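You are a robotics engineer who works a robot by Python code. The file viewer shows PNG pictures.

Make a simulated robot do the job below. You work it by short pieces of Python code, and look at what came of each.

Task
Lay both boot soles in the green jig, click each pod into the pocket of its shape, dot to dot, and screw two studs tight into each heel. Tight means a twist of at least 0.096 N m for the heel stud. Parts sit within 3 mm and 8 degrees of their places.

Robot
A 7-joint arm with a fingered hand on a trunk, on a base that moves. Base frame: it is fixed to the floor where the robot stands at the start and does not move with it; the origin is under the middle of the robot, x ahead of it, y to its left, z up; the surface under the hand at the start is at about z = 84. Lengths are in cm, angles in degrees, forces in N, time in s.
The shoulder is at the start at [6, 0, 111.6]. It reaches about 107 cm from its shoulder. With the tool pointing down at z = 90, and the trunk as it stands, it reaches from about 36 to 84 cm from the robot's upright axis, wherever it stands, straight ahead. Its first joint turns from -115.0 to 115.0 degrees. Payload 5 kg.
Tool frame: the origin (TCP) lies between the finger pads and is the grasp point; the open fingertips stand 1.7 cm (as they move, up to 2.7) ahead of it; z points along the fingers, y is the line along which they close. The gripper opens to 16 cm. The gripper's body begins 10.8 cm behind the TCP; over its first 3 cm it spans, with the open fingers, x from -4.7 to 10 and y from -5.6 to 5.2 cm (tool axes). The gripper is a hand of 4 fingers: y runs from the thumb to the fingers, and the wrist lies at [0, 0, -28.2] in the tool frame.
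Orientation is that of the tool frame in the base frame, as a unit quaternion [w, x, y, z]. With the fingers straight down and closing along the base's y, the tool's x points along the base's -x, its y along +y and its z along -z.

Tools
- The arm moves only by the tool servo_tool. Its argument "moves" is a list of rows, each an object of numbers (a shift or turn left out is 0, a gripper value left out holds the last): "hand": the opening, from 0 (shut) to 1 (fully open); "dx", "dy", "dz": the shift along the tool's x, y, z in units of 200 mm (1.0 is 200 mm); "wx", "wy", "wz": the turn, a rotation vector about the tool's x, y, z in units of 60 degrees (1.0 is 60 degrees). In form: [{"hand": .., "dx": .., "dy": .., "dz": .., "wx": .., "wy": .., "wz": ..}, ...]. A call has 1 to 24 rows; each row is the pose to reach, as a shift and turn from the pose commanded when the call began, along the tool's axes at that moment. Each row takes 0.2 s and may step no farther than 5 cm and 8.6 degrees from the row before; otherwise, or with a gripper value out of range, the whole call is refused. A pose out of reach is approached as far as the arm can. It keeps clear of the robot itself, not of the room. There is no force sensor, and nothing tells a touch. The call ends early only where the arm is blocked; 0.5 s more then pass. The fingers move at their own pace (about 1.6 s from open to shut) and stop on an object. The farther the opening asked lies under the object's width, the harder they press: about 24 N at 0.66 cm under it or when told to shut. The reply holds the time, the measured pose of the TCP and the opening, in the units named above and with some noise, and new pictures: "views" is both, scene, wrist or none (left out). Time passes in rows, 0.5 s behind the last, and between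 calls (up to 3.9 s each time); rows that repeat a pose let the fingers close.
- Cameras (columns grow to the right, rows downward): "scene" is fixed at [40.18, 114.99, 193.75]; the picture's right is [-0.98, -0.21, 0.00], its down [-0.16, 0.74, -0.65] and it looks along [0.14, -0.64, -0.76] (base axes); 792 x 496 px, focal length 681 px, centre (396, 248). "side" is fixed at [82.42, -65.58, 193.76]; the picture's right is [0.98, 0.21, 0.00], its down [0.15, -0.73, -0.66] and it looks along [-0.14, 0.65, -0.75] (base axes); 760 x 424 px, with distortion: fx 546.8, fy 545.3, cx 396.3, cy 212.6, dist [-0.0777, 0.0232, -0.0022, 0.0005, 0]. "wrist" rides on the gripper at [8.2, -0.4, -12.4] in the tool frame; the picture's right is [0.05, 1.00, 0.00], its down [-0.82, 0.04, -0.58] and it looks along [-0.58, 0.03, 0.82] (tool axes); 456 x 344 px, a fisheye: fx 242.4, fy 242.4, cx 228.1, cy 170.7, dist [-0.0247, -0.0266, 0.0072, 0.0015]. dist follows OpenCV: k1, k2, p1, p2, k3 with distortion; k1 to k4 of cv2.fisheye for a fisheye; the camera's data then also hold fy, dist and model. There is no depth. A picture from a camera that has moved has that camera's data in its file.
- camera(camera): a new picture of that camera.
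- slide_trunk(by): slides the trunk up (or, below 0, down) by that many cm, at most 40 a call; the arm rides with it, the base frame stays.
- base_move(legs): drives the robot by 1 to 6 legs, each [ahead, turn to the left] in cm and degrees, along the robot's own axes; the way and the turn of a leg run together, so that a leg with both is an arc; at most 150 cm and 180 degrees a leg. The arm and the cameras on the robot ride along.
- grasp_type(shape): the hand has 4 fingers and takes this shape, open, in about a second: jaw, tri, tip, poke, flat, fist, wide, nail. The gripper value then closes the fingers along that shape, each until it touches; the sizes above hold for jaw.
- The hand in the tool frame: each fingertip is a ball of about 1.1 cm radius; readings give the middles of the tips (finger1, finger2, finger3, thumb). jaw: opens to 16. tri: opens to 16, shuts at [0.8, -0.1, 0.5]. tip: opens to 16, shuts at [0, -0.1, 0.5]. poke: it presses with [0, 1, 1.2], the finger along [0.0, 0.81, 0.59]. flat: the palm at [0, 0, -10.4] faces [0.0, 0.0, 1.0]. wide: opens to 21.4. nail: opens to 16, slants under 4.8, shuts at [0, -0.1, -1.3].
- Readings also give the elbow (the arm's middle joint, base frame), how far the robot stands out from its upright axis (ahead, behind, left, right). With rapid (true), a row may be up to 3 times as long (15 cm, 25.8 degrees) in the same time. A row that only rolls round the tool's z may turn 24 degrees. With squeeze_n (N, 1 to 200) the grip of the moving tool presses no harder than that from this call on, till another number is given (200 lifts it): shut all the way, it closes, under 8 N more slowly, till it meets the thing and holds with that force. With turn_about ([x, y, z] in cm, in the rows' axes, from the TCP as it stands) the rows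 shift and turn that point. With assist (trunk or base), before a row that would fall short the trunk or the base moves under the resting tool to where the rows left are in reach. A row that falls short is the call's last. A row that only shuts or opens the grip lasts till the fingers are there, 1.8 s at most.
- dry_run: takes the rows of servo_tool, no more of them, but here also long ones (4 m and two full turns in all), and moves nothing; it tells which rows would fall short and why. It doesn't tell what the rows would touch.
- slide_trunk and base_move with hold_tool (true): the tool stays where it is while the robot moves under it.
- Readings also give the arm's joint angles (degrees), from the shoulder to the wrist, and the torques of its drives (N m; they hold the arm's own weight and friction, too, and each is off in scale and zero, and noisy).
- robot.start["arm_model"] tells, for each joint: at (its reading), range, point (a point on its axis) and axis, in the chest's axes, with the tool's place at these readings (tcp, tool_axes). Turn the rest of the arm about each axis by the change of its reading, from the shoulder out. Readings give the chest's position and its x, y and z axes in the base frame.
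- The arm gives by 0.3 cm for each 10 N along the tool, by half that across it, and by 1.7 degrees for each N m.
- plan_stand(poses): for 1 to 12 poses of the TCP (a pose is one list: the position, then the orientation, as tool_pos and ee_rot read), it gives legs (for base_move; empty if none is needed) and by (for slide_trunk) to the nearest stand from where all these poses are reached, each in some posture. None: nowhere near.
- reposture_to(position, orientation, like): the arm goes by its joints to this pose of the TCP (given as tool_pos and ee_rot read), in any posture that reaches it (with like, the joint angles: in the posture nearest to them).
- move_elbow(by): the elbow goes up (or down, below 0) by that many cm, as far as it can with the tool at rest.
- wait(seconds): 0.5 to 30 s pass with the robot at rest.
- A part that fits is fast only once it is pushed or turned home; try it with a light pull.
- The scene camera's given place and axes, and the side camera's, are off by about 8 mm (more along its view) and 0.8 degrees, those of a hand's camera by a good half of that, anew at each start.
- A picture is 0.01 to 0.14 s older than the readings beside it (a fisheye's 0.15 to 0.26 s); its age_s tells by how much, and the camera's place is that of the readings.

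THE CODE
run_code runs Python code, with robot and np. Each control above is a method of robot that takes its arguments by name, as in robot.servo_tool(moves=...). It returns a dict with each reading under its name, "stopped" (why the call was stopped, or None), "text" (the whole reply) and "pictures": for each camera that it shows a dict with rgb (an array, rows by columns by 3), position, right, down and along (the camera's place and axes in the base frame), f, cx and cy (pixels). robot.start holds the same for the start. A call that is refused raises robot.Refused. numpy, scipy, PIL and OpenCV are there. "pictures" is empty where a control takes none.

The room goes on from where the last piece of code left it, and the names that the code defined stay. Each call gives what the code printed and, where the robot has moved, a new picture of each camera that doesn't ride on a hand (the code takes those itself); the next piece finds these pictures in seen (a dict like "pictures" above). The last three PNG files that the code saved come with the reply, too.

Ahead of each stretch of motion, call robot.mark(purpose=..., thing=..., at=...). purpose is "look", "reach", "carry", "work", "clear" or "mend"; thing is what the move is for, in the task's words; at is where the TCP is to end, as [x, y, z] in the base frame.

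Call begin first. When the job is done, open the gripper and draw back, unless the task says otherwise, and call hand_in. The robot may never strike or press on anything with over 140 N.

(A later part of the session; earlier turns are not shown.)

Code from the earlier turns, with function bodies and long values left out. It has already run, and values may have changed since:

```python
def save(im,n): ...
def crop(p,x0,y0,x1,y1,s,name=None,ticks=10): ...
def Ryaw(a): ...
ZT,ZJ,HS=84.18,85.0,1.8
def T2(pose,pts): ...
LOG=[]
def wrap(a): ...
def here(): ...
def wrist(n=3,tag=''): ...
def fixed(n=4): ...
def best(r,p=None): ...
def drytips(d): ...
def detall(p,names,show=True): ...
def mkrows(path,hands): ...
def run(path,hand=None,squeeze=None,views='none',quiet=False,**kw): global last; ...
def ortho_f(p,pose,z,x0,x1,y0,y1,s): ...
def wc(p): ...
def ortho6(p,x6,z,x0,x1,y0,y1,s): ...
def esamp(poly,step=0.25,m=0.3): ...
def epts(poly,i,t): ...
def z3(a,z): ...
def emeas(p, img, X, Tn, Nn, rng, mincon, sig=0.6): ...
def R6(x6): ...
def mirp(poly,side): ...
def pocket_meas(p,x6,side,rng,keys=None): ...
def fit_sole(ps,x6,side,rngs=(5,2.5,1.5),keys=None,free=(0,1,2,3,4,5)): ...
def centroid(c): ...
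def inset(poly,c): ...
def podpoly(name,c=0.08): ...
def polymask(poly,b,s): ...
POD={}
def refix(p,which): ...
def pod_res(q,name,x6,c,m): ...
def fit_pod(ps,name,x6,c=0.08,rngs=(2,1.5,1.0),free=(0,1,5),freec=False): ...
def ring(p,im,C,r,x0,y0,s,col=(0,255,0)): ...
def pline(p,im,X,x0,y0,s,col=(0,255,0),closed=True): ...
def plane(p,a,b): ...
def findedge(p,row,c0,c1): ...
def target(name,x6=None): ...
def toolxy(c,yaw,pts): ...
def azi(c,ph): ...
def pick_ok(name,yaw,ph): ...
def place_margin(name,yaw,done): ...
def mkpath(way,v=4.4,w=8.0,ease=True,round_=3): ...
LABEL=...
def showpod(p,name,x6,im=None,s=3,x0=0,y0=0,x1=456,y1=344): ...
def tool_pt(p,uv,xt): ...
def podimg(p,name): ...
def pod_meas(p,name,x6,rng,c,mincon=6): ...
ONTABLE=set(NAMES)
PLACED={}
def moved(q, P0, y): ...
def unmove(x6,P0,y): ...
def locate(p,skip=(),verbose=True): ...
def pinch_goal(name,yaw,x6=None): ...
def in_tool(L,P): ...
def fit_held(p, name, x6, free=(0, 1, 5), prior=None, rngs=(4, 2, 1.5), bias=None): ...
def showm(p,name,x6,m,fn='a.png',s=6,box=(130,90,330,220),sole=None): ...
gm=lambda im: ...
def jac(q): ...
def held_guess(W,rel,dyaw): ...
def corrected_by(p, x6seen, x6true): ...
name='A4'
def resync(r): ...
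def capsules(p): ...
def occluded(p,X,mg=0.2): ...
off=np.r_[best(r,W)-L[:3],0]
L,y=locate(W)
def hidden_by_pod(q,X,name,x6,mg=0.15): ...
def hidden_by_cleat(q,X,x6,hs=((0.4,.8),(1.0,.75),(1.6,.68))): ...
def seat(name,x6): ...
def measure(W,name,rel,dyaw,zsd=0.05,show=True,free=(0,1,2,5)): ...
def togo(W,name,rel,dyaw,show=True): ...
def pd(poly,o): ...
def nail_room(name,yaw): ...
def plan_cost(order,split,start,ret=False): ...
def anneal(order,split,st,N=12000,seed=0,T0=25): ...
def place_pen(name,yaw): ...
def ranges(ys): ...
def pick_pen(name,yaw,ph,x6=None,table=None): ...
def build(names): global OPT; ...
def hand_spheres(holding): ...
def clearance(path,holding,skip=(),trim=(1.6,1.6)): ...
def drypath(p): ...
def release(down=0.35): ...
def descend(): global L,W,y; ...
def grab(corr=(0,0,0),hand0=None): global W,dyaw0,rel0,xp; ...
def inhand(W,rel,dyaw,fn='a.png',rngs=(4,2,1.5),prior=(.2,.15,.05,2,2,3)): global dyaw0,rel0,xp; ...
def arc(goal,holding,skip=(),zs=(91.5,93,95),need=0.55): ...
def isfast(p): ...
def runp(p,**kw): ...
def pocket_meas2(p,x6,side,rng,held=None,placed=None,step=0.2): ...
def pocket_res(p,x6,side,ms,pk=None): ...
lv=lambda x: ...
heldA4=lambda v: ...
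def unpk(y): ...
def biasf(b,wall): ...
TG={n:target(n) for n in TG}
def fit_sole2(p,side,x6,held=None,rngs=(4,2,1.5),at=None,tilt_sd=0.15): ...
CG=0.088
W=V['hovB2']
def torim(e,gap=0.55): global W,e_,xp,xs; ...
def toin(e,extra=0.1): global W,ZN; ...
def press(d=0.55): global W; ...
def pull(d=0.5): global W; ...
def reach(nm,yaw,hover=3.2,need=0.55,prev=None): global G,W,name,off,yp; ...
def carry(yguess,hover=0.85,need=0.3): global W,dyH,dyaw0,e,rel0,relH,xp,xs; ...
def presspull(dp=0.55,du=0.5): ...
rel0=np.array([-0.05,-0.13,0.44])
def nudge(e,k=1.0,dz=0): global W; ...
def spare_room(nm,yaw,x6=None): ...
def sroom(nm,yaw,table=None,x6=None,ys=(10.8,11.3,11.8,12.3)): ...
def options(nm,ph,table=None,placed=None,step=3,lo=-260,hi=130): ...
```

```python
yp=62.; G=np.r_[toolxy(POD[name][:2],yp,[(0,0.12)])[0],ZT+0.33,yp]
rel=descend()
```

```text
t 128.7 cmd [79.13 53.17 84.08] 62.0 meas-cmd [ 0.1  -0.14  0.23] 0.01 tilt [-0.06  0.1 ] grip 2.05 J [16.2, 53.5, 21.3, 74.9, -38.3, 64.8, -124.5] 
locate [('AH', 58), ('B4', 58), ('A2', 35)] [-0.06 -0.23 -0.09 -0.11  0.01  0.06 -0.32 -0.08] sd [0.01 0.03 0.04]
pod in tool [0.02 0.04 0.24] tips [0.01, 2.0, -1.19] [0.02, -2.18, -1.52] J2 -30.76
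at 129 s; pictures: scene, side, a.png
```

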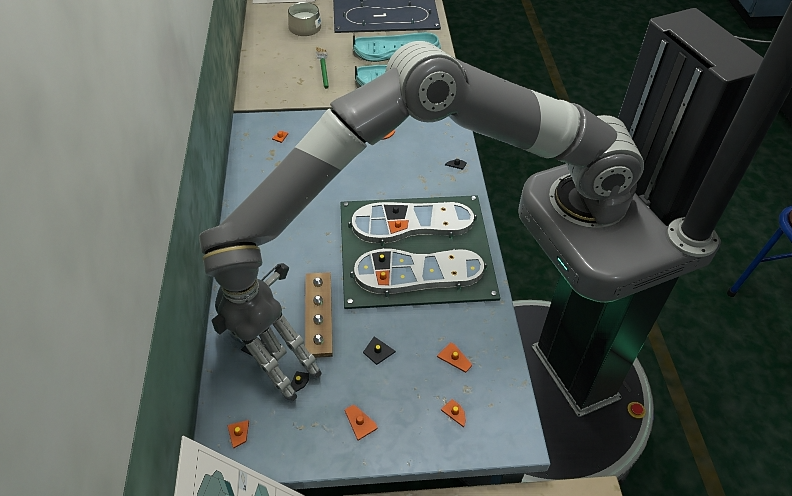

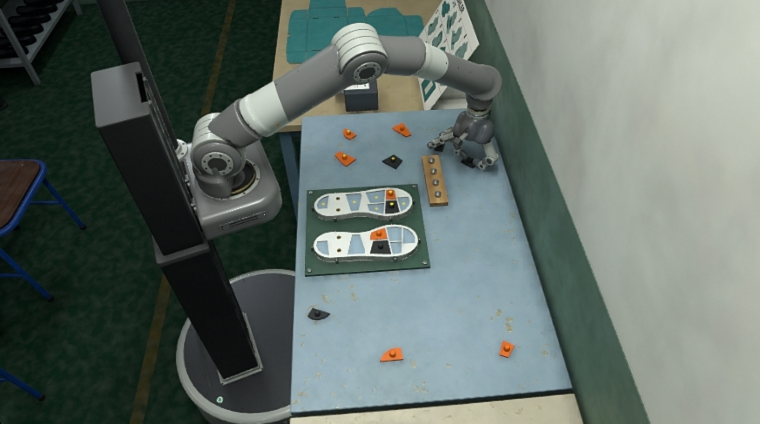

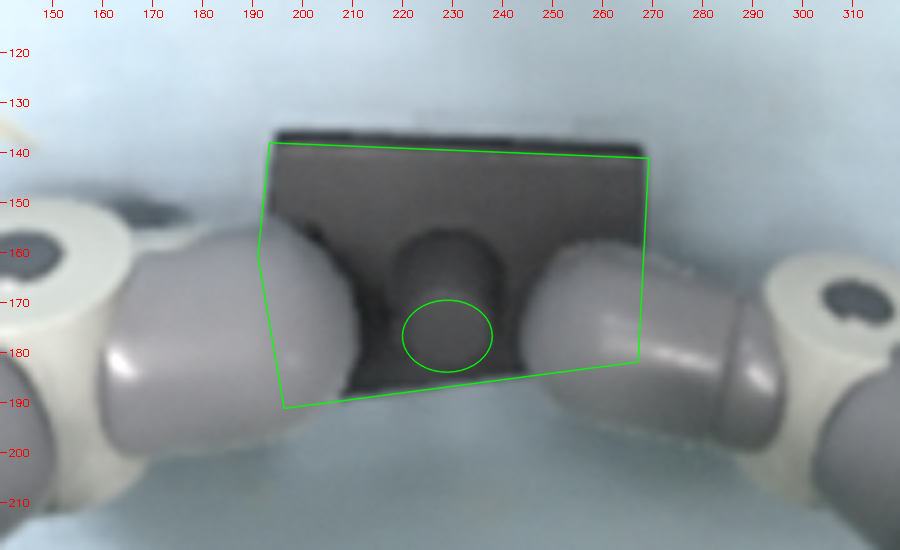

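```python
def grab2(rel,hand0=0.1):
    global W
    corr=Ryaw(yp)@[rel[0],rel[1]+0.13,rel[2]-0.32]
    h=here(); t=h+np.r_[corr,0]; u=t.copy(); u[2]=max(t[2]+0.1,best(last,W)[2]+corr[2])
    robot.mark(purpose='carry',thing=LABEL[name],at=list(TG[name][:3]+[0,0,0.45]))
    rows=[h+(t-h)*[1,1,.4 if corr[2]<0 else 1,1],t,t,t]+[u+[0,0,d,0] for d in(0.4,1.15,1.95,2.5)]
    r=run(rows,hand=[hand0,hand0,0,0,0,0,0,0],squeeze=5)
    W=wrist(3,'lift'+name); print(r['fingertips']); return inhand(W,np.array([0.0,-0.16,0.45]),wrap(POD[name][5]-L[3]))
grab2(rel)
F=fixed(3); print(fit_pod(F if isinstance(F,list) else list(F.values()) if isinstance(F,dict) else list(F),'AH',POD['AH'],c=CG),POD['AH'])
```

```text
t 130.6 cmd [78.97 53.23 86.84] 62.0 meas-cmd [-0.11  0.21  0.05] 0.01 tilt [-0.16  0.04] grip 1.13 J [16.3, 51.1, 21.7, 75.1, -38.2, 67.5, -125.6] 
[[3.04, 9.84, 0.14], [0.03, 1.4, -1.26], [-2.89, 9.96, 0.24], [-0.04, -1.65, -1.44]]
  free fit [-0.01 -0.13  0.39] [ 1.  -0.2  1.4] 0.06 [0.04, 0.06, 0.1, 3.22, 1.16, 1.64]
  in hand [-0.04 -0.12  0.44] -172.4 {'n': 48, 'edges': [4, 0, 5, 32, 7], 'res': 0.07, 'b': 0.06, 'sd': [0.02, 0.03, 0.05, 0.46]} grip 1.13
(array([69.55, 57.44, 83.87,  0.  ,  0.  , -4.77]), np.float64(0.088), np.float64(0.43), 59) [69.37 58.   83.87  0.    0.    2.94]
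at 131 s; pictures: scene, side, a.png
```

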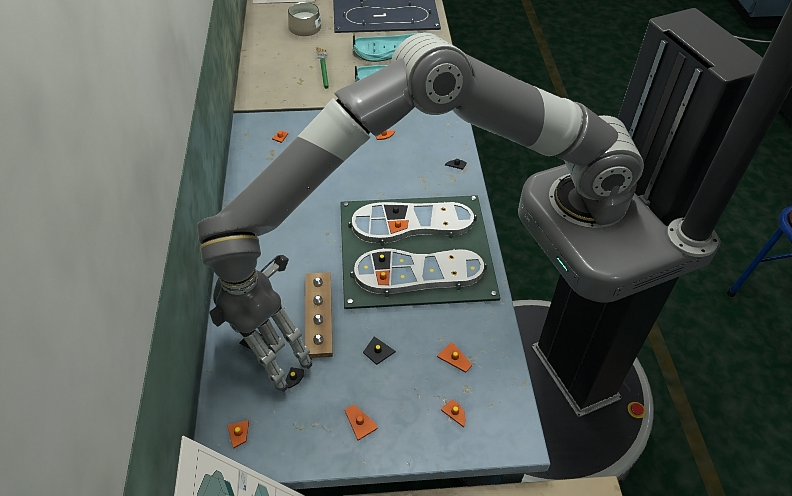

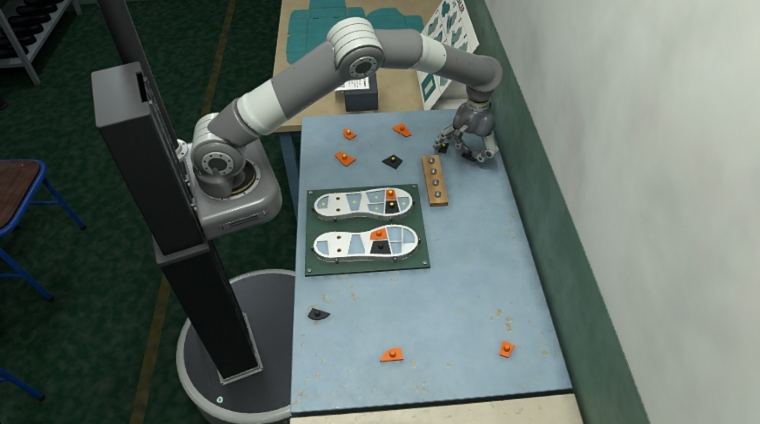

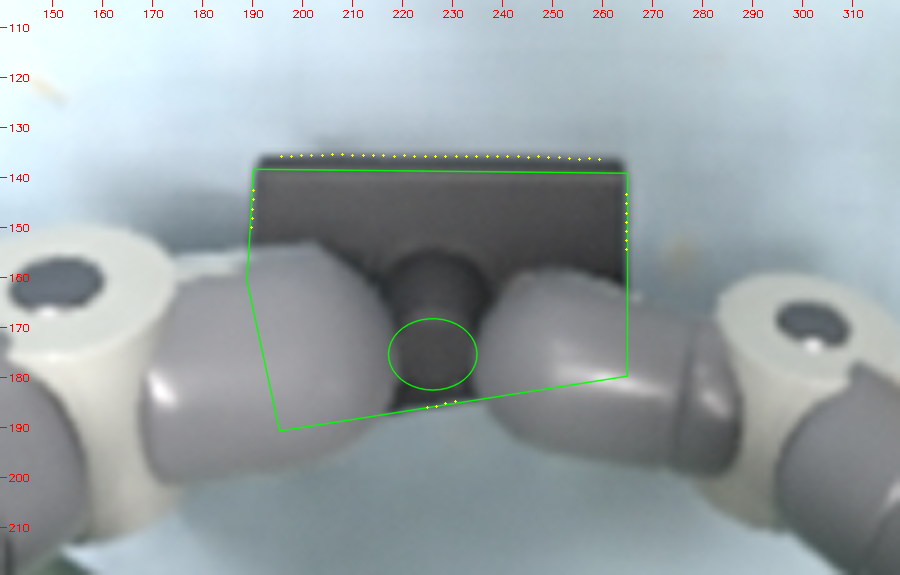

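```python
POD['AH'][:2]=[70.1,57.2]
carry(-171); print(last['fingertips'])
F=fixed(4); print(type(F))
```

```text
place yaw -171.1 (0, {'B3': np.float64(-1.1967938431602798)})
path rows 24 clearance (0.74, 'B2', [63.7, 19.9, 87.4, -171.1])
t 135.9 cmd [63.72 19.94 87.38] -171.1 meas-cmd [ 0.23 -0.01  0.06] 0.12 tilt [-0.11 -0.12] grip 0.87 J [6.3, 21.7, -28.1, 128.4, 7.9, 39.1, 59.1] 
  free fit [-0.04 -0.11  0.37] [1.3 5.2 0.3] 0.09 [0.06, 0.04, 0.11, 3.44, 1.62, 1.42]
  in hand [-0.02 -0.11  0.45] -171.95 {'n': 48, 'edges': [3, 0, 5, 32, 8], 'res': 0.17, 'b': 0.14, 'sd': [0.03, 0.02, 0.04, 0.43]} grip 0.87
  change [0.02 0.01 0.01] 0.46
sole {'n': 257, 'res': 0.16, 'b': 0.05} TO GO [-0.29 -0.04 -0.88 -0.02] (tool x,y [-0.29 -0.01] ) track [0.11 0.06 0.08] J2,J4 -18.32 -6.68
[[3.04, 9.84, 0.14], [-0.04, 1.3, -1.26], [-2.89, 9.96, 0.24], [-0.03, -1.62, -1.42]]
<class 'tuple'>
at 136 s; pictures: scene, side, b.png, a.png
```

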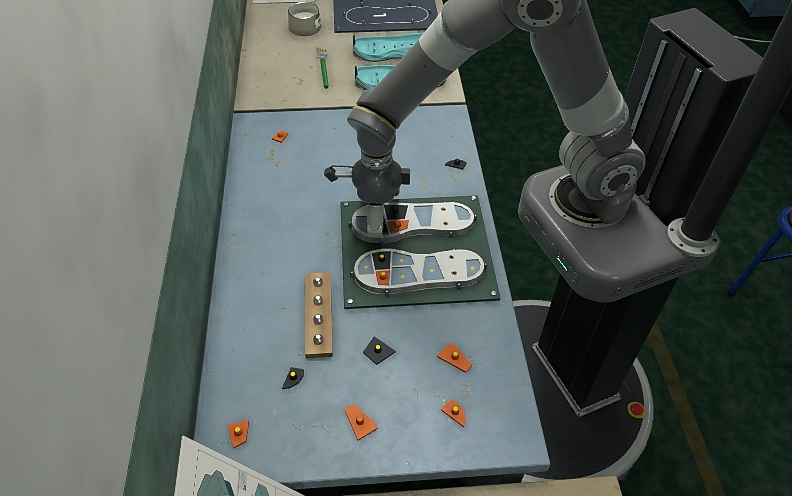

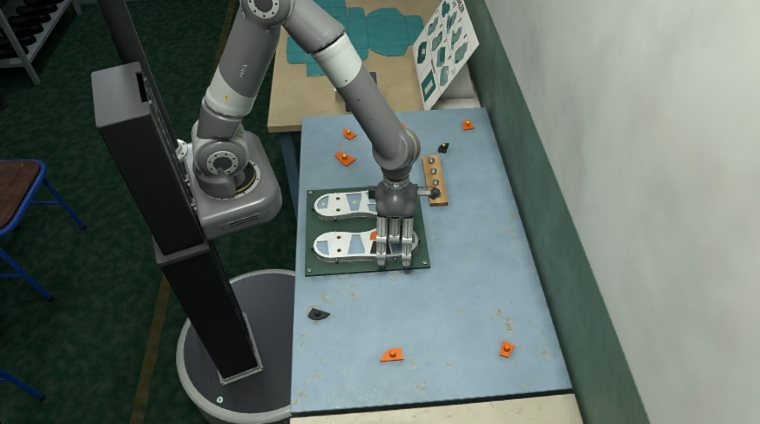

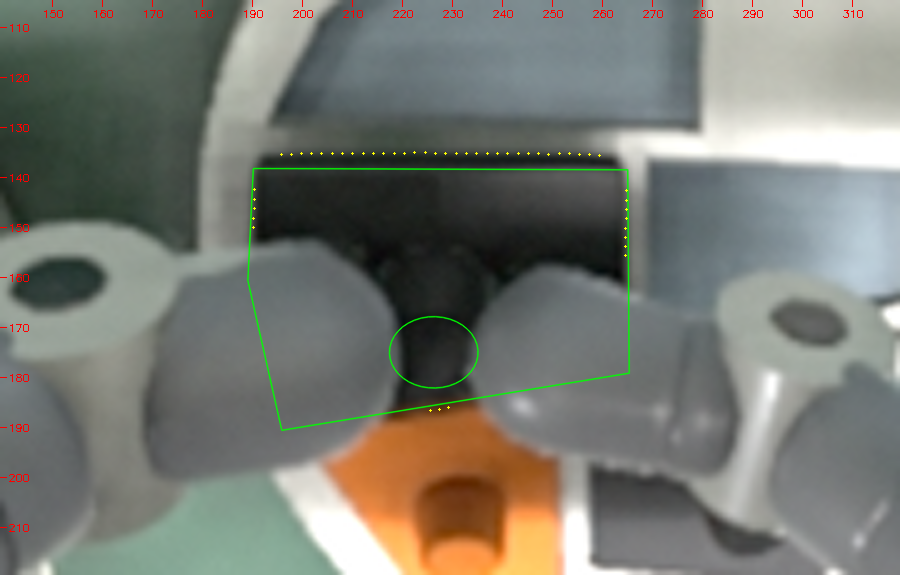

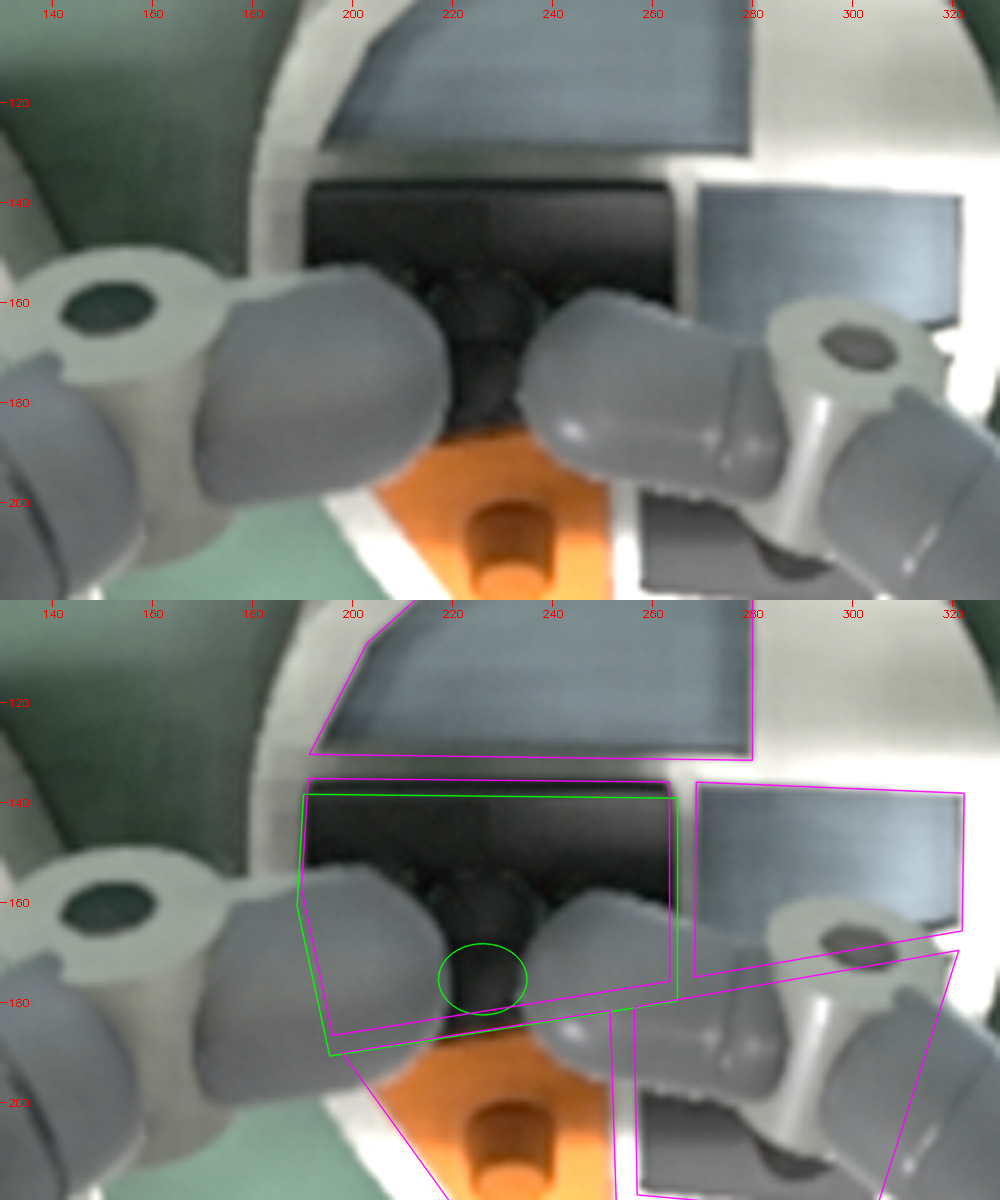

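```python
def refit_pod(nm,F,x0=None,dy=(-20,-10,0,10,20)):
    x0=POD[nm] if x0 is None else x0; c=[]
    for a in dy:
        for d in ((0,0),(.4,0),(-.4,0),(0,.4),(0,-.4)):
            try: c.append(fit_pod(list(F),nm,x0+np.r_[d,0,0,0,a],c=CG,rngs=(3,2,1.5,1.0)))
            except Exception as ex: pass
    c.sort(key=lambda o:o[2]-0.01*o[3]); return c[0]
o=refit_pod('AH',F); print(o); POD['AH']=o[0]
im=crop(F[0]['rgb'],270,355,320,400,12); save(showpod(F[0],'AH',POD['AH'],im=im,s=12,x0=270,y0=355),'b.png')
dyaw0=-172.1; e,xp,xs=togo(W,name,rel0,dyaw0,show=False); e,xp,xs=torim(e,gap=0.6)
```

```text
(array([70.55, 57.43, 83.87,  0.  ,  0.  ,  2.05]), np.float64(0.088), np.float64(0.18), 102)
sole {'n': 257, 'res': 0.16, 'b': 0.05} TO GO [-0.29 -0.04 -0.88 -0.32] (tool x,y [-0.29 -0.01] ) track [0.11 0.06 0.08] J2,J4 -18.32 -6.68
t 136.6 cmd [63.43 19.9  87.1 ] -171.4 meas-cmd [0.08 0.12 0.08] 0.21 tilt [ 0.35 -0.09] grip 0.86 J [6.4, 21.4, -28.0, 129.5, 8.8, 37.6, 59.4] 
sole {'n': 276, 'res': 0.16, 'b': 0.02} TO GO [ 0.03  0.02 -0.75  0.09] (tool x,y [ 0.03 -0.01] ) track [0.06 0.05 0.05] J2,J4 -19.0 -6.67
at 137 s; pictures: scene, side, b.png, a.png
```

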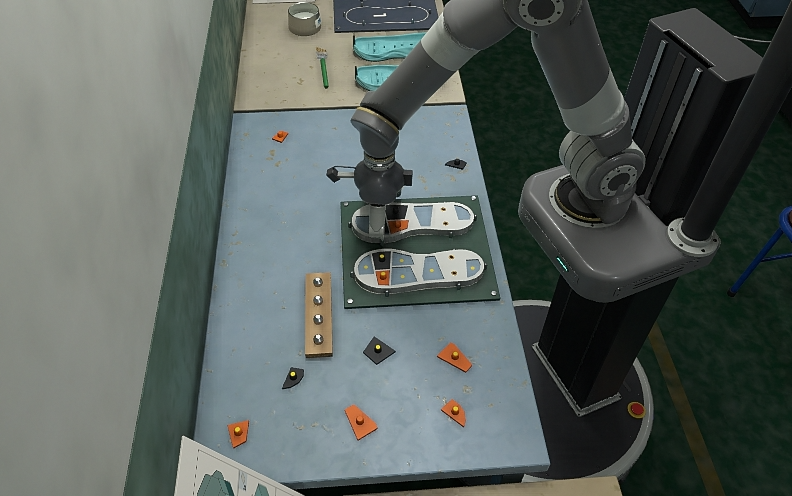

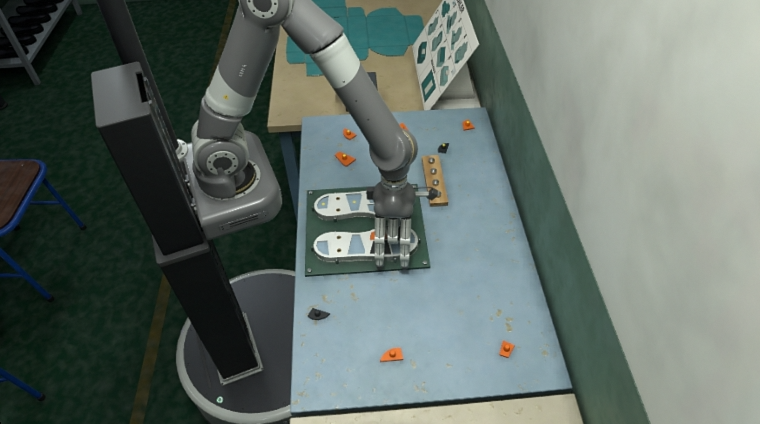

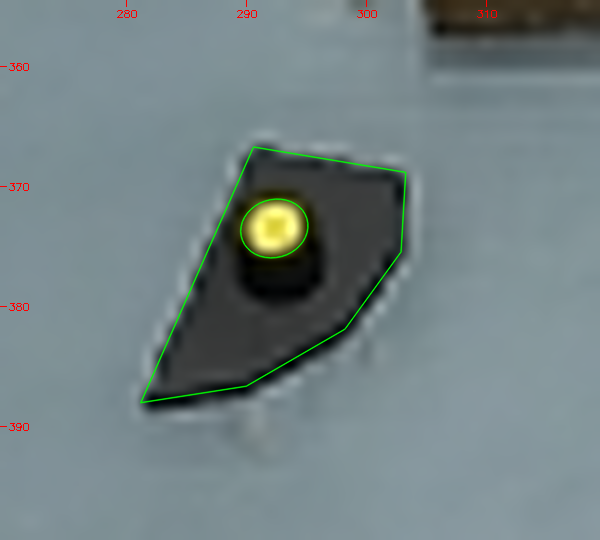

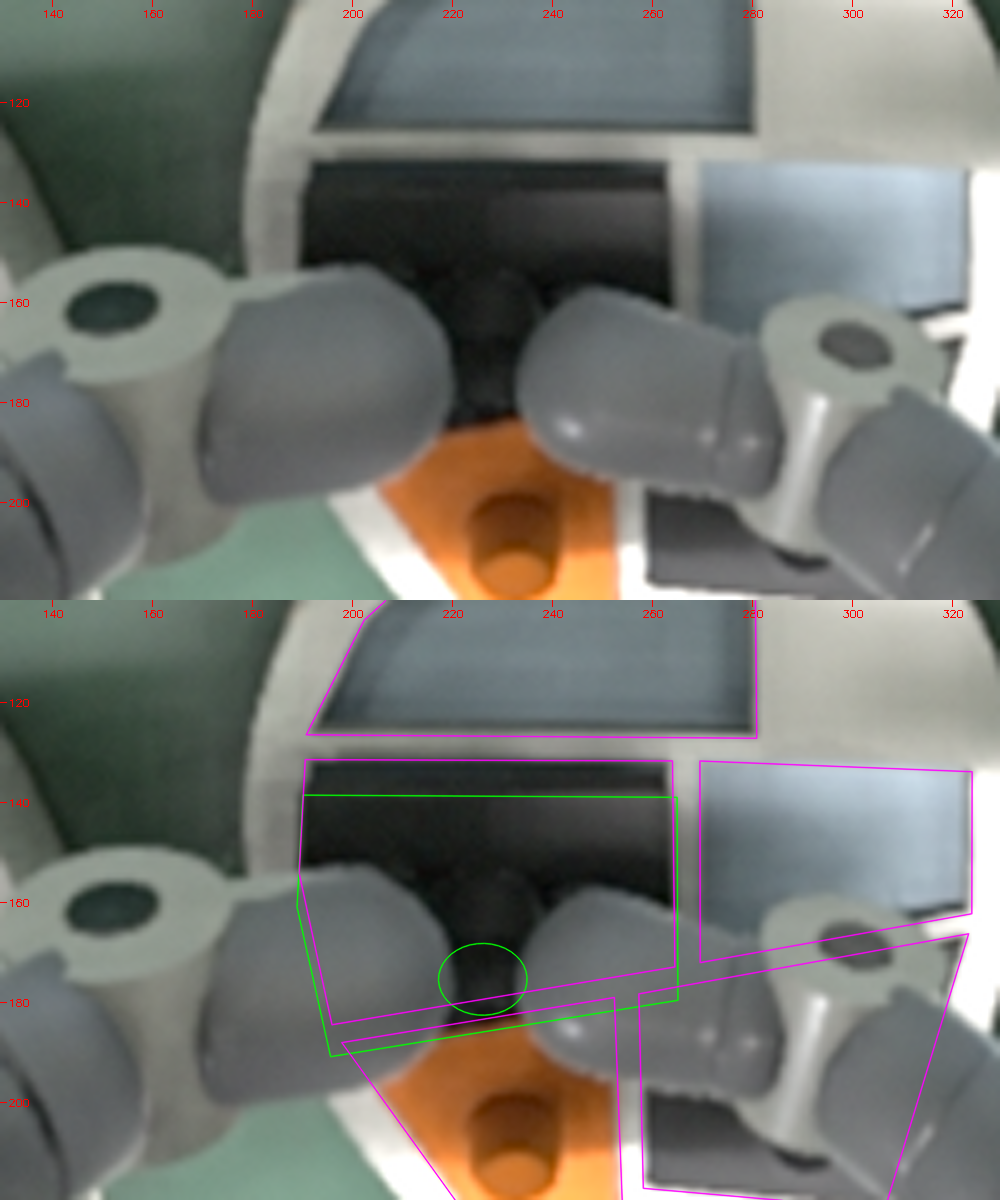

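```python
e[:2]=0; e,xp,xs=toin(e,0.05)
```

```text
t 137.5 cmd [63.43 19.9  86.3 ] -171.3 meas-cmd [ 0.12 -0.03  0.24] -0.08 tilt [ 0.35 -0.09] grip 0.96 J [7.1, 22.3, -27.3, 129.6, 10.1, 36.5, 58.8] 
sole {'n': 290, 'res': 0.19, 'b': 0.04} TO GO [ 0.05  0.02 -0.01 -0.02] (tool x,y [ 0.05 -0.01] ) track [0.04 0.02 0.24] J2,J4 -16.54 -4.28
at 137 s; pictures: scene, side, a.png
```

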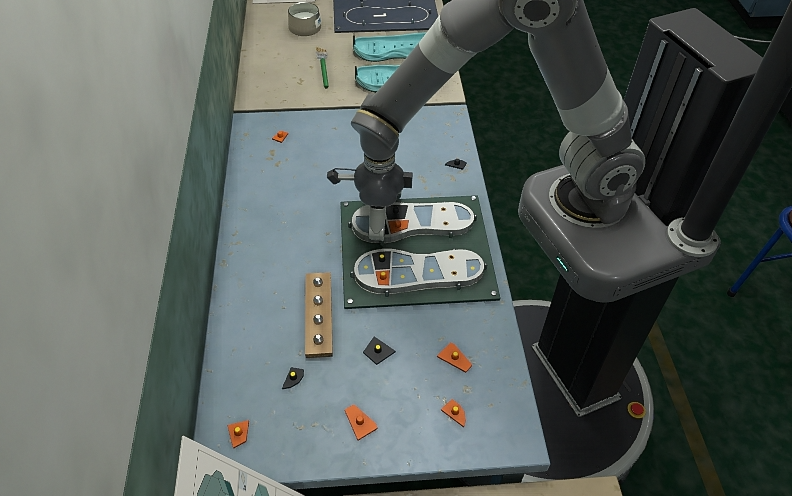

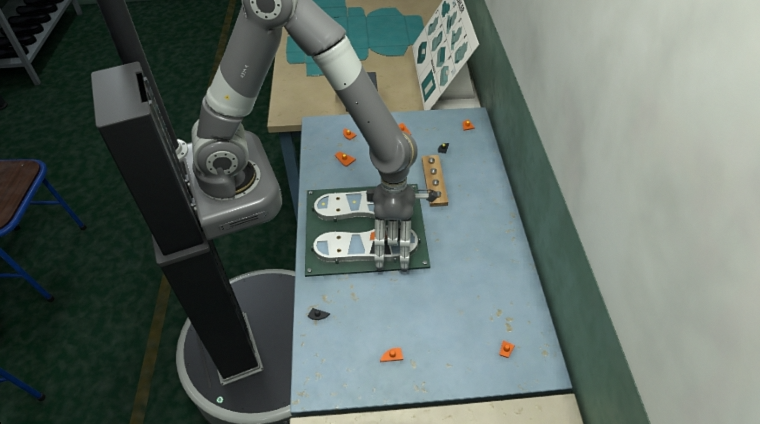

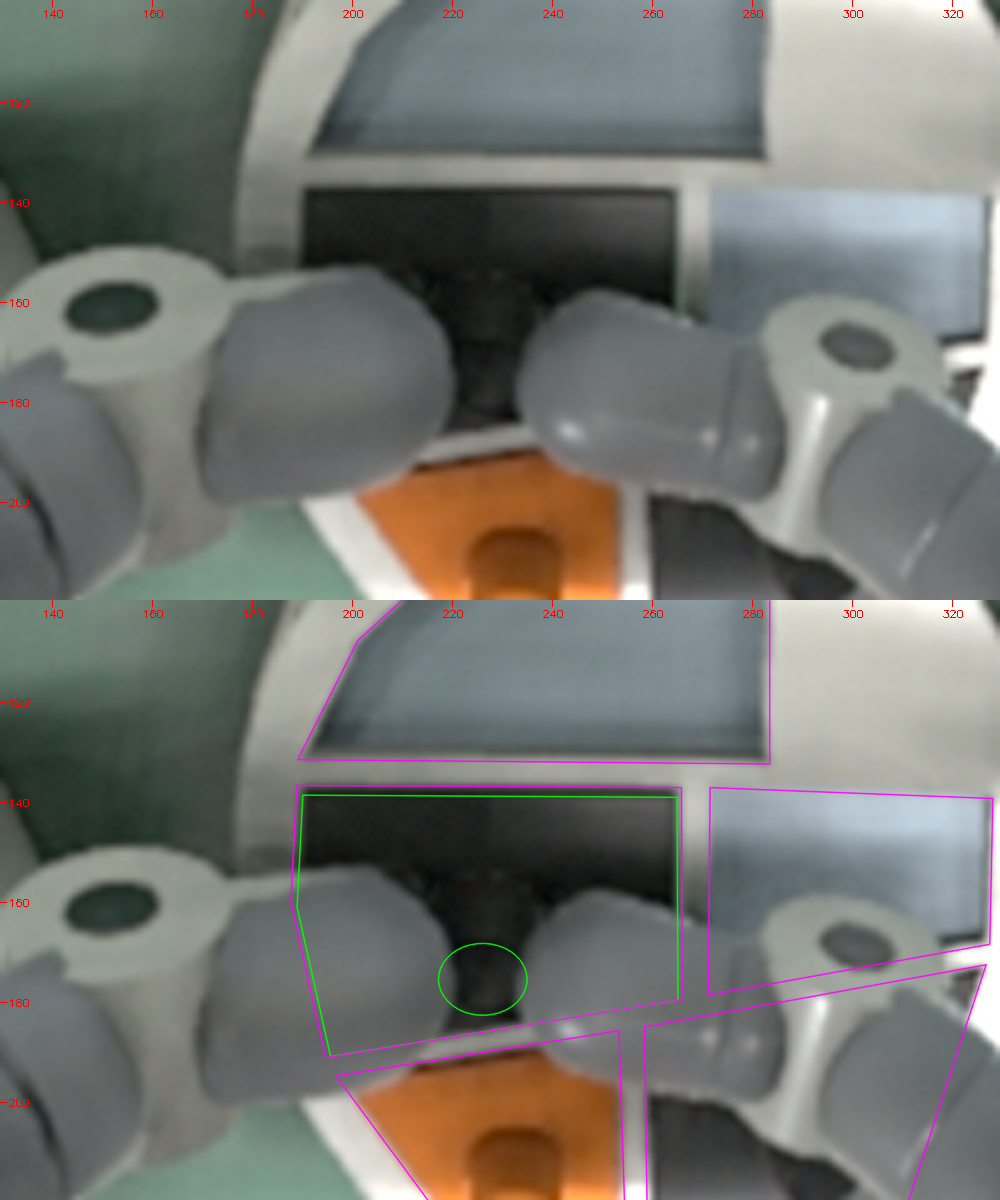

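```python
presspull(0.5,0.55)
```

```text
t 138.1 cmd [63.43 19.9  85.85] -171.3 meas-cmd [0.06 0.22 0.53] -0.19 tilt [0.23 0.02] grip 1.13 J [7.3, 22.7, -27.2, 129.3, 10.3, 36.7, 58.6] 
sole {'n': 300, 'res': 0.2, 'b': 0.03} TO GO [ 0.05 -0.01  0.08  0.  ] (tool x,y [0.05 0.02] ) track [0.   0.12 0.53] J2,J4 -13.71 -2.91
t 138.9 cmd [63.43 19.9  86.9 ] -171.3 meas-cmd [-0.06 -0.04  0.01] -0.19 tilt [ 0.12 -0.11] grip 0.79 J [6.6, 21.8, -27.9, 129.5, 9.0, 37.7, 59.1] 
sole {'n': 277, 'res': 0.17, 'b': 0.05} TO GO [ 0.13  0.03 -0.21  0.26] (tool x,y [ 0.13 -0.01] ) track [-0.18 -0.06  0.04] J2,J4 -19.34 -6.21
sole at pocket moved by [-0.11 -0.18  0.32]
pod edges vs seat (px): [-0.3   0.15  1.9  -0.8 ]  vs in-hand: [ 3.29  0.17 -1.66 -0.46]
at 139 s; pictures: scene, side, a.png
```

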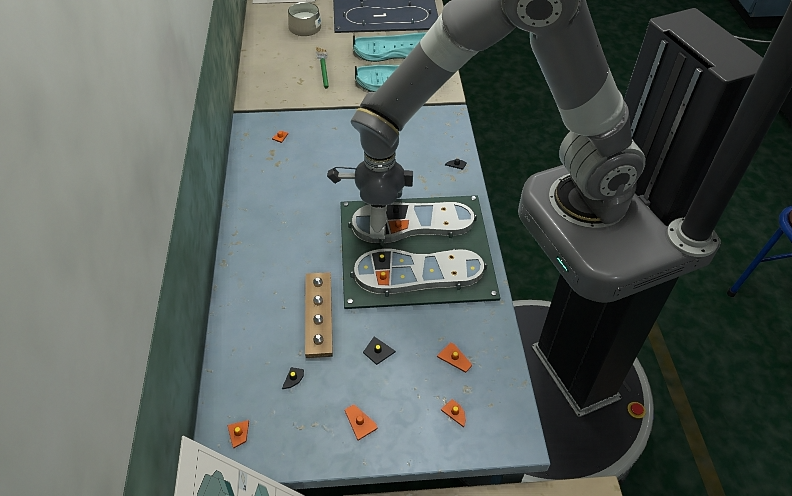

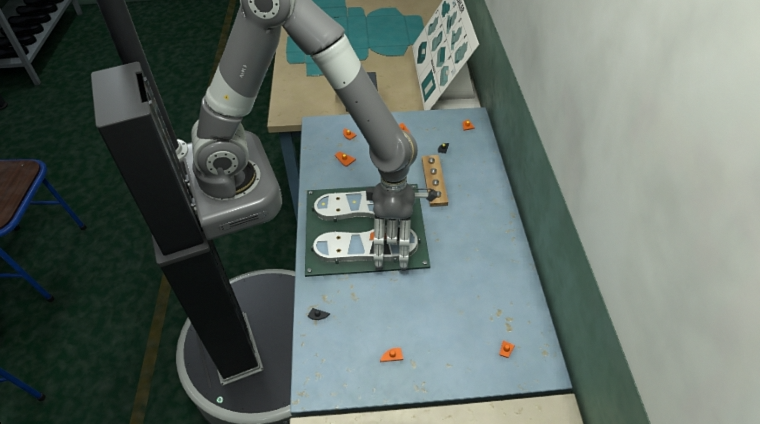

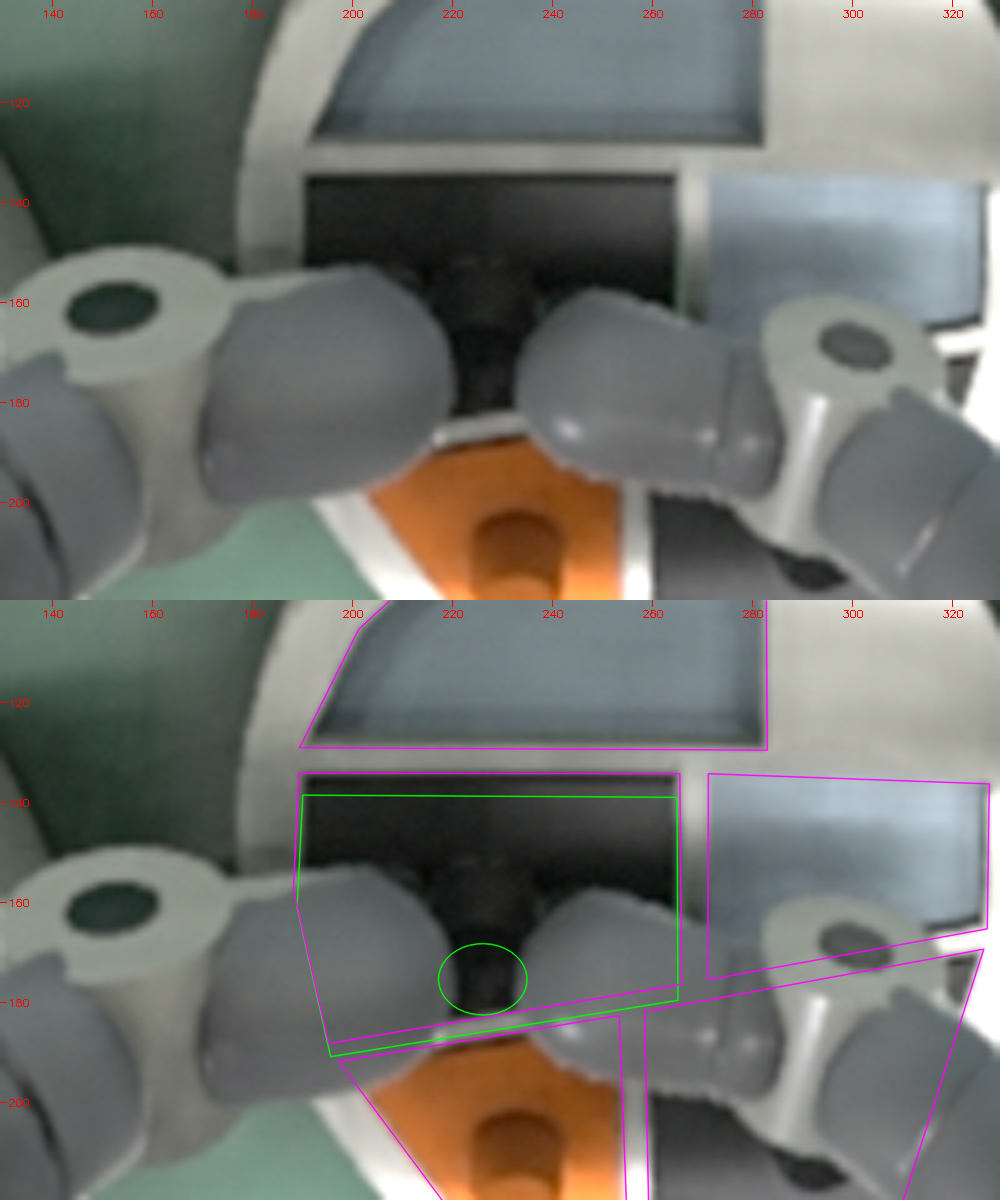

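```python
PLACED[name]=True
for o in options('B3',0): print(o)
```

```text
(-248, 3.7, (9, None), 143, 0, {}, ['BT'])
(-245, 1.2, (9, None), 146, 0, {}, ['BT'])
(-242, 0.0, (9, None), 149, 0, {}, ['BT'])
(-239, 0.0, (9, None), 152, 0, {}, ['BT'])
(-236, 0.0, (9, None), 155, 0, {}, ['BT'])
(-233, 0.0, (9, None), 158, 0, {}, ['BT'])
(-230, 0.0, (9, None), 161, 0, {}, ['BT'])
(-227, 0.0, (9, None), 164, 0, {'B4': 0.5}, ['BT'])
(-224, 0.0, (9, None), 167, 0, {'B4': 0.27}, ['BT'])
at 139 s; pictures: none, as the robot has not moved
```

```python
release(0.45); reach('B3',-236)
```

```text
path rows 14 clearance (1.14, 'B1', [63.4, 19.9, 86.4, -171.3])
t 143.5 cmd [94.32 -5.7  87.4 ] -236.0 meas-cmd [-0.08  0.12  0.07] 0.05 tilt [0.05 0.1 ] grip 1.88 J [39.2, 67.6, -38.3, 47.3, 10.9, 88.1, 88.8] 
locate [('B3', 84)] [ 0.22 -0.3  -0.07 -0.01 -0.    0.    0.22  0.  ] sd [0.05 0.06 0.15]
off [-0.09  0.18  0.06  0.  ] goal-L [ 0.08 -0.03 -3.26  0.07]
at 144 s; pictures: scene, side, b.png
```

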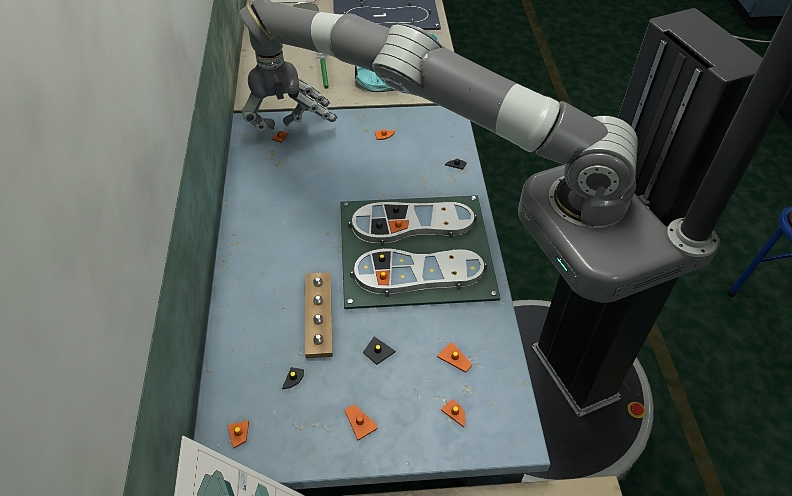

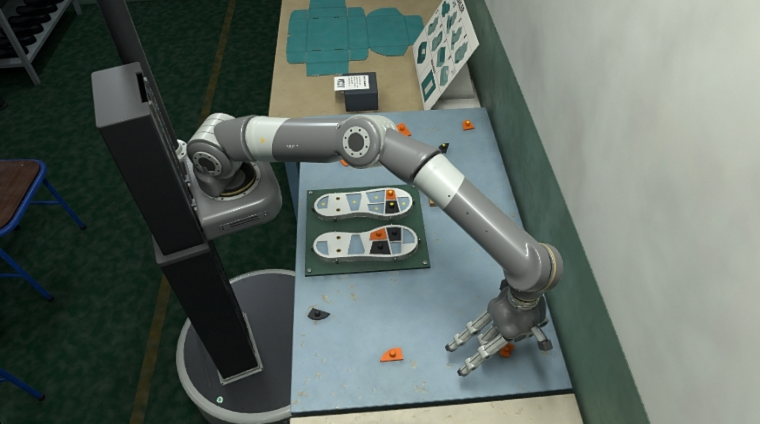

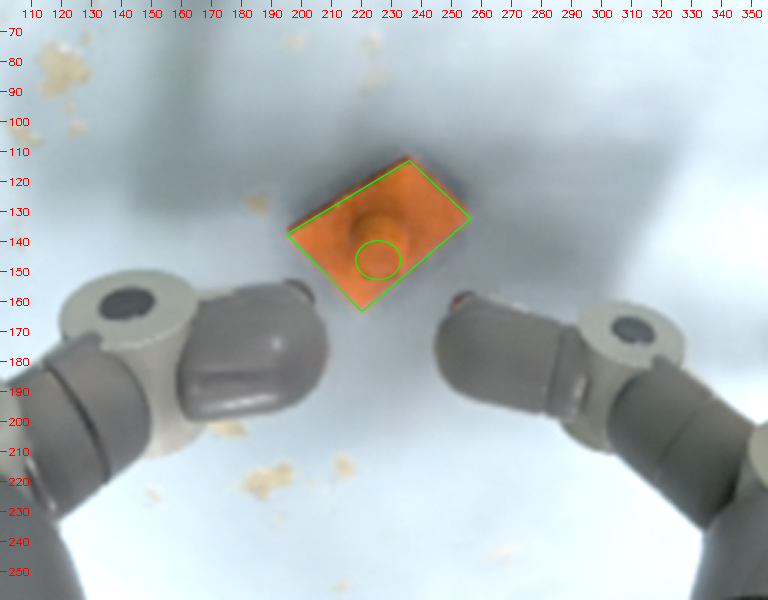

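```python
off[2]=0.0; rel=descend()
```

```text
t 144.9 cmd [94.23 -5.51 84.2 ] -236.0 meas-cmd [-0.02  0.08  0.13] 0.05 tilt [0.05 0.1 ] grip 1.92 J [39.1, 69.6, -37.6, 48.3, 12.9, 84.4, 89.9] 
locate [('B3', 43)] [ 0.06 -0.28 -0.02  0.01  0.01  0.04  0.09  0.  ] sd [0.05 0.06 0.13]
pod in tool [ 0.24 -0.16  0.34] tips [-0.07, 1.9, -1.26] [-0.02, -2.23, -1.42] J2 -37.92
at 145 s; pictures: scene, side, a.png
```

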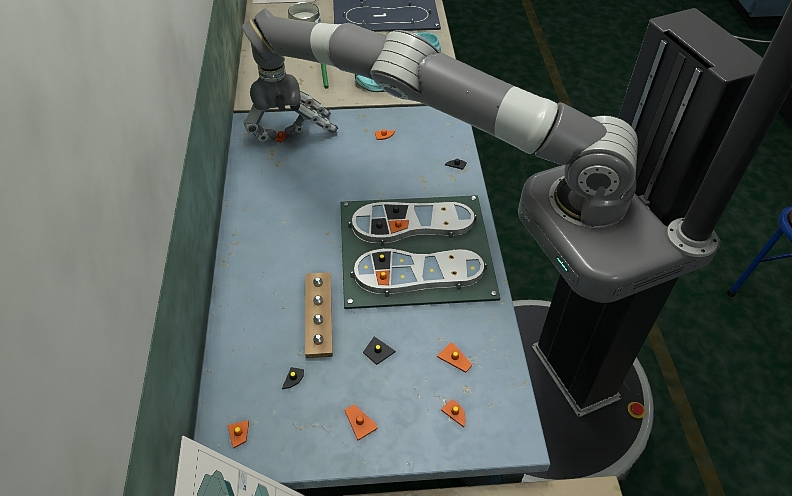

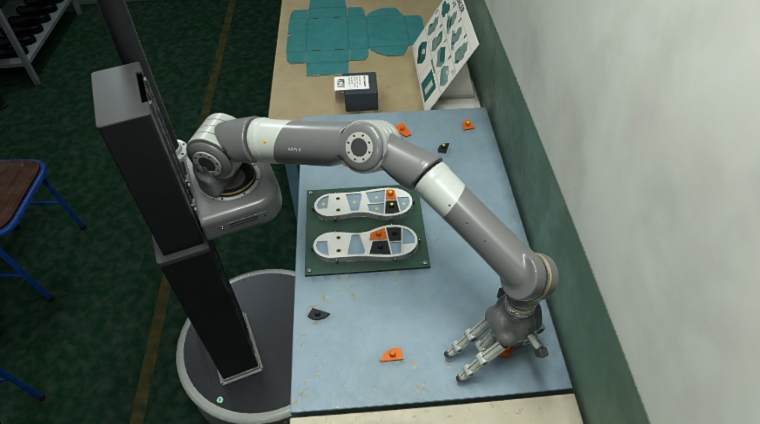

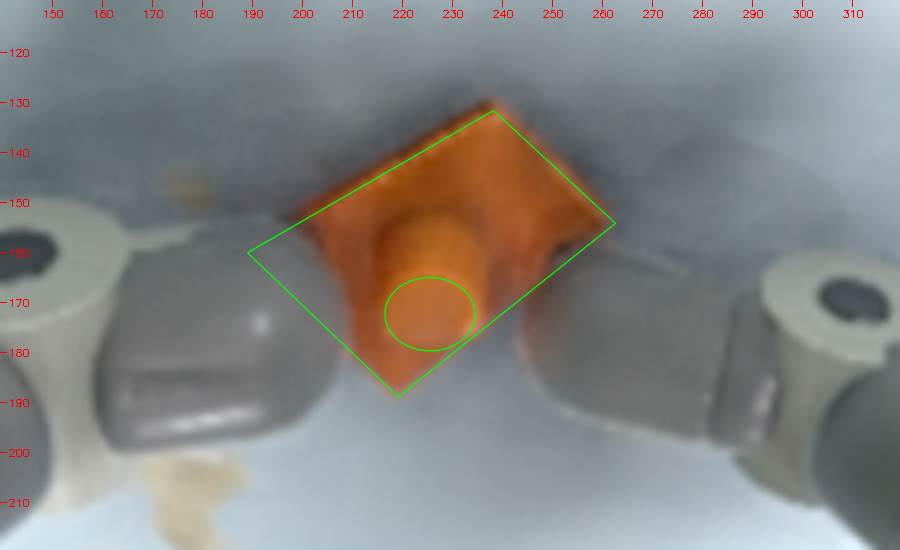

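```python
grab2(np.array([0.19,-0.16,0.40]))
```

```text
t 147.1 cmd [94.37 -5.66 86.72] -236.0 meas-cmd [-0.03 -0.   -0.01] 0.05 tilt [0.05 0.1 ] grip 0.88 J [39.3, 68.2, -38.1, 47.2, 11.3, 87.3, 89.1] 
[[3.05, 10.04, 0.1], [0.03, 1.48, -1.3], [-2.98, 10.27, 0.12], [-0.05, -1.63, -1.39]]
  free fit [-0.04 -0.11  0.45] [-0.3 -2.4  0.9] 0.17 [0.1, 0.09, 0.23, 3.03, 2.98, 1.39]
  in hand [-0.04 -0.09  0.46] -137.86 {'n': 34, 'edges': [0, 17, 13, 4], 'res': 0.19, 'b': 0.1, 'sd': [0.02, 0.03, 0.05, 0.81]} grip 0.88
at 147 s; pictures: scene, side, a.png
```

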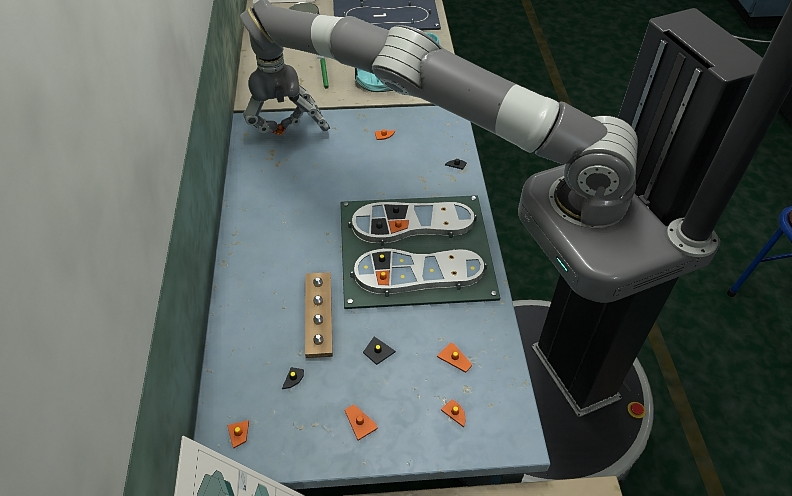

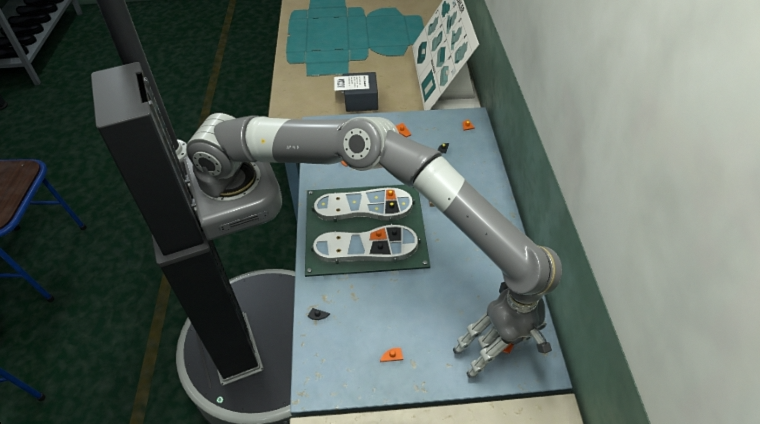

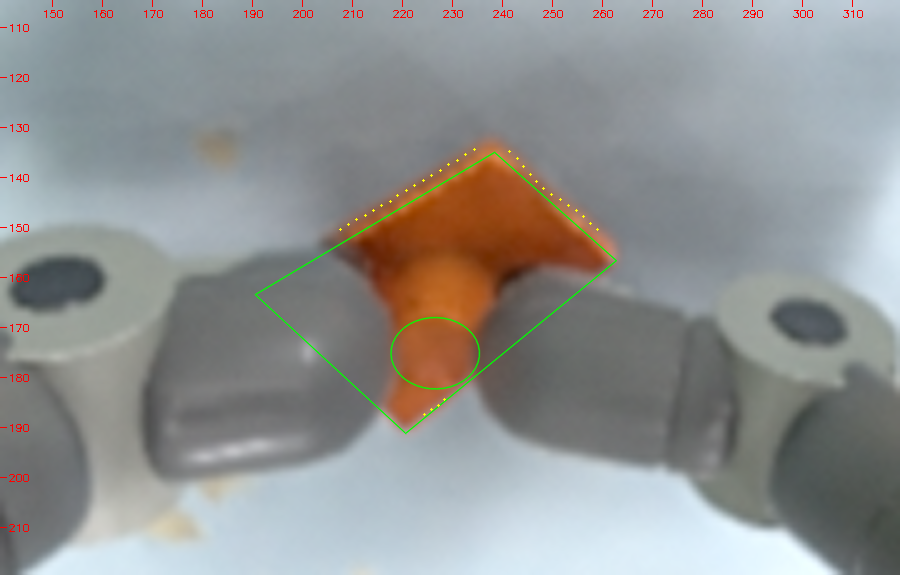

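```python
carry(-205); print(last['fingertips'])
```

```text
place yaw -205.6 (0, {'BT': np.float64(-1.7985066419925257)})
path rows 13 clearance (1.47, 'B1', [65.0, 15.6, 87.4, -205.6])
t 150.1 cmd [64.99 15.64 87.39] -205.6 meas-cmd [-0.13 -0.08  0.07] 0.06 tilt [-0.22  0.05] grip 0.83 J [4.2, 24.8, -38.0, 126.9, 15.2, 42.1, 79.7] 
  free fit [-0.03 -0.13  0.55] [ 7.7  1.  -0.9] 0.33 [0.13, 0.05, 0.24, 5.28, 3.24, 2.02]
  in hand [ 0.03 -0.12  0.46] -136.83 {'n': 35, 'edges': [0, 18, 13, 4], 'res': 0.4, 'b': 0.54, 'sd': [0.03, 0.02, 0.04, 0.89]} grip 0.83
  change [ 0.07 -0.02  0.  ] 1.02
sole {'n': 195, 'res': 0.16, 'b': 0.08} TO GO [ 0.03  0.04 -1.04 -0.02] (tool x,y [ 0.01 -0.05] ) track [-0.22 -0.01  0.08] J2,J4 -18.78 -6.58
[[3.05, 10.04, 0.1], [-0.04, 1.39, -1.24], [-2.96, 10.06, 0.15], [-0.05, -1.63, -1.39]]
at 150 s; pictures: scene, side, b.png, a.png
```

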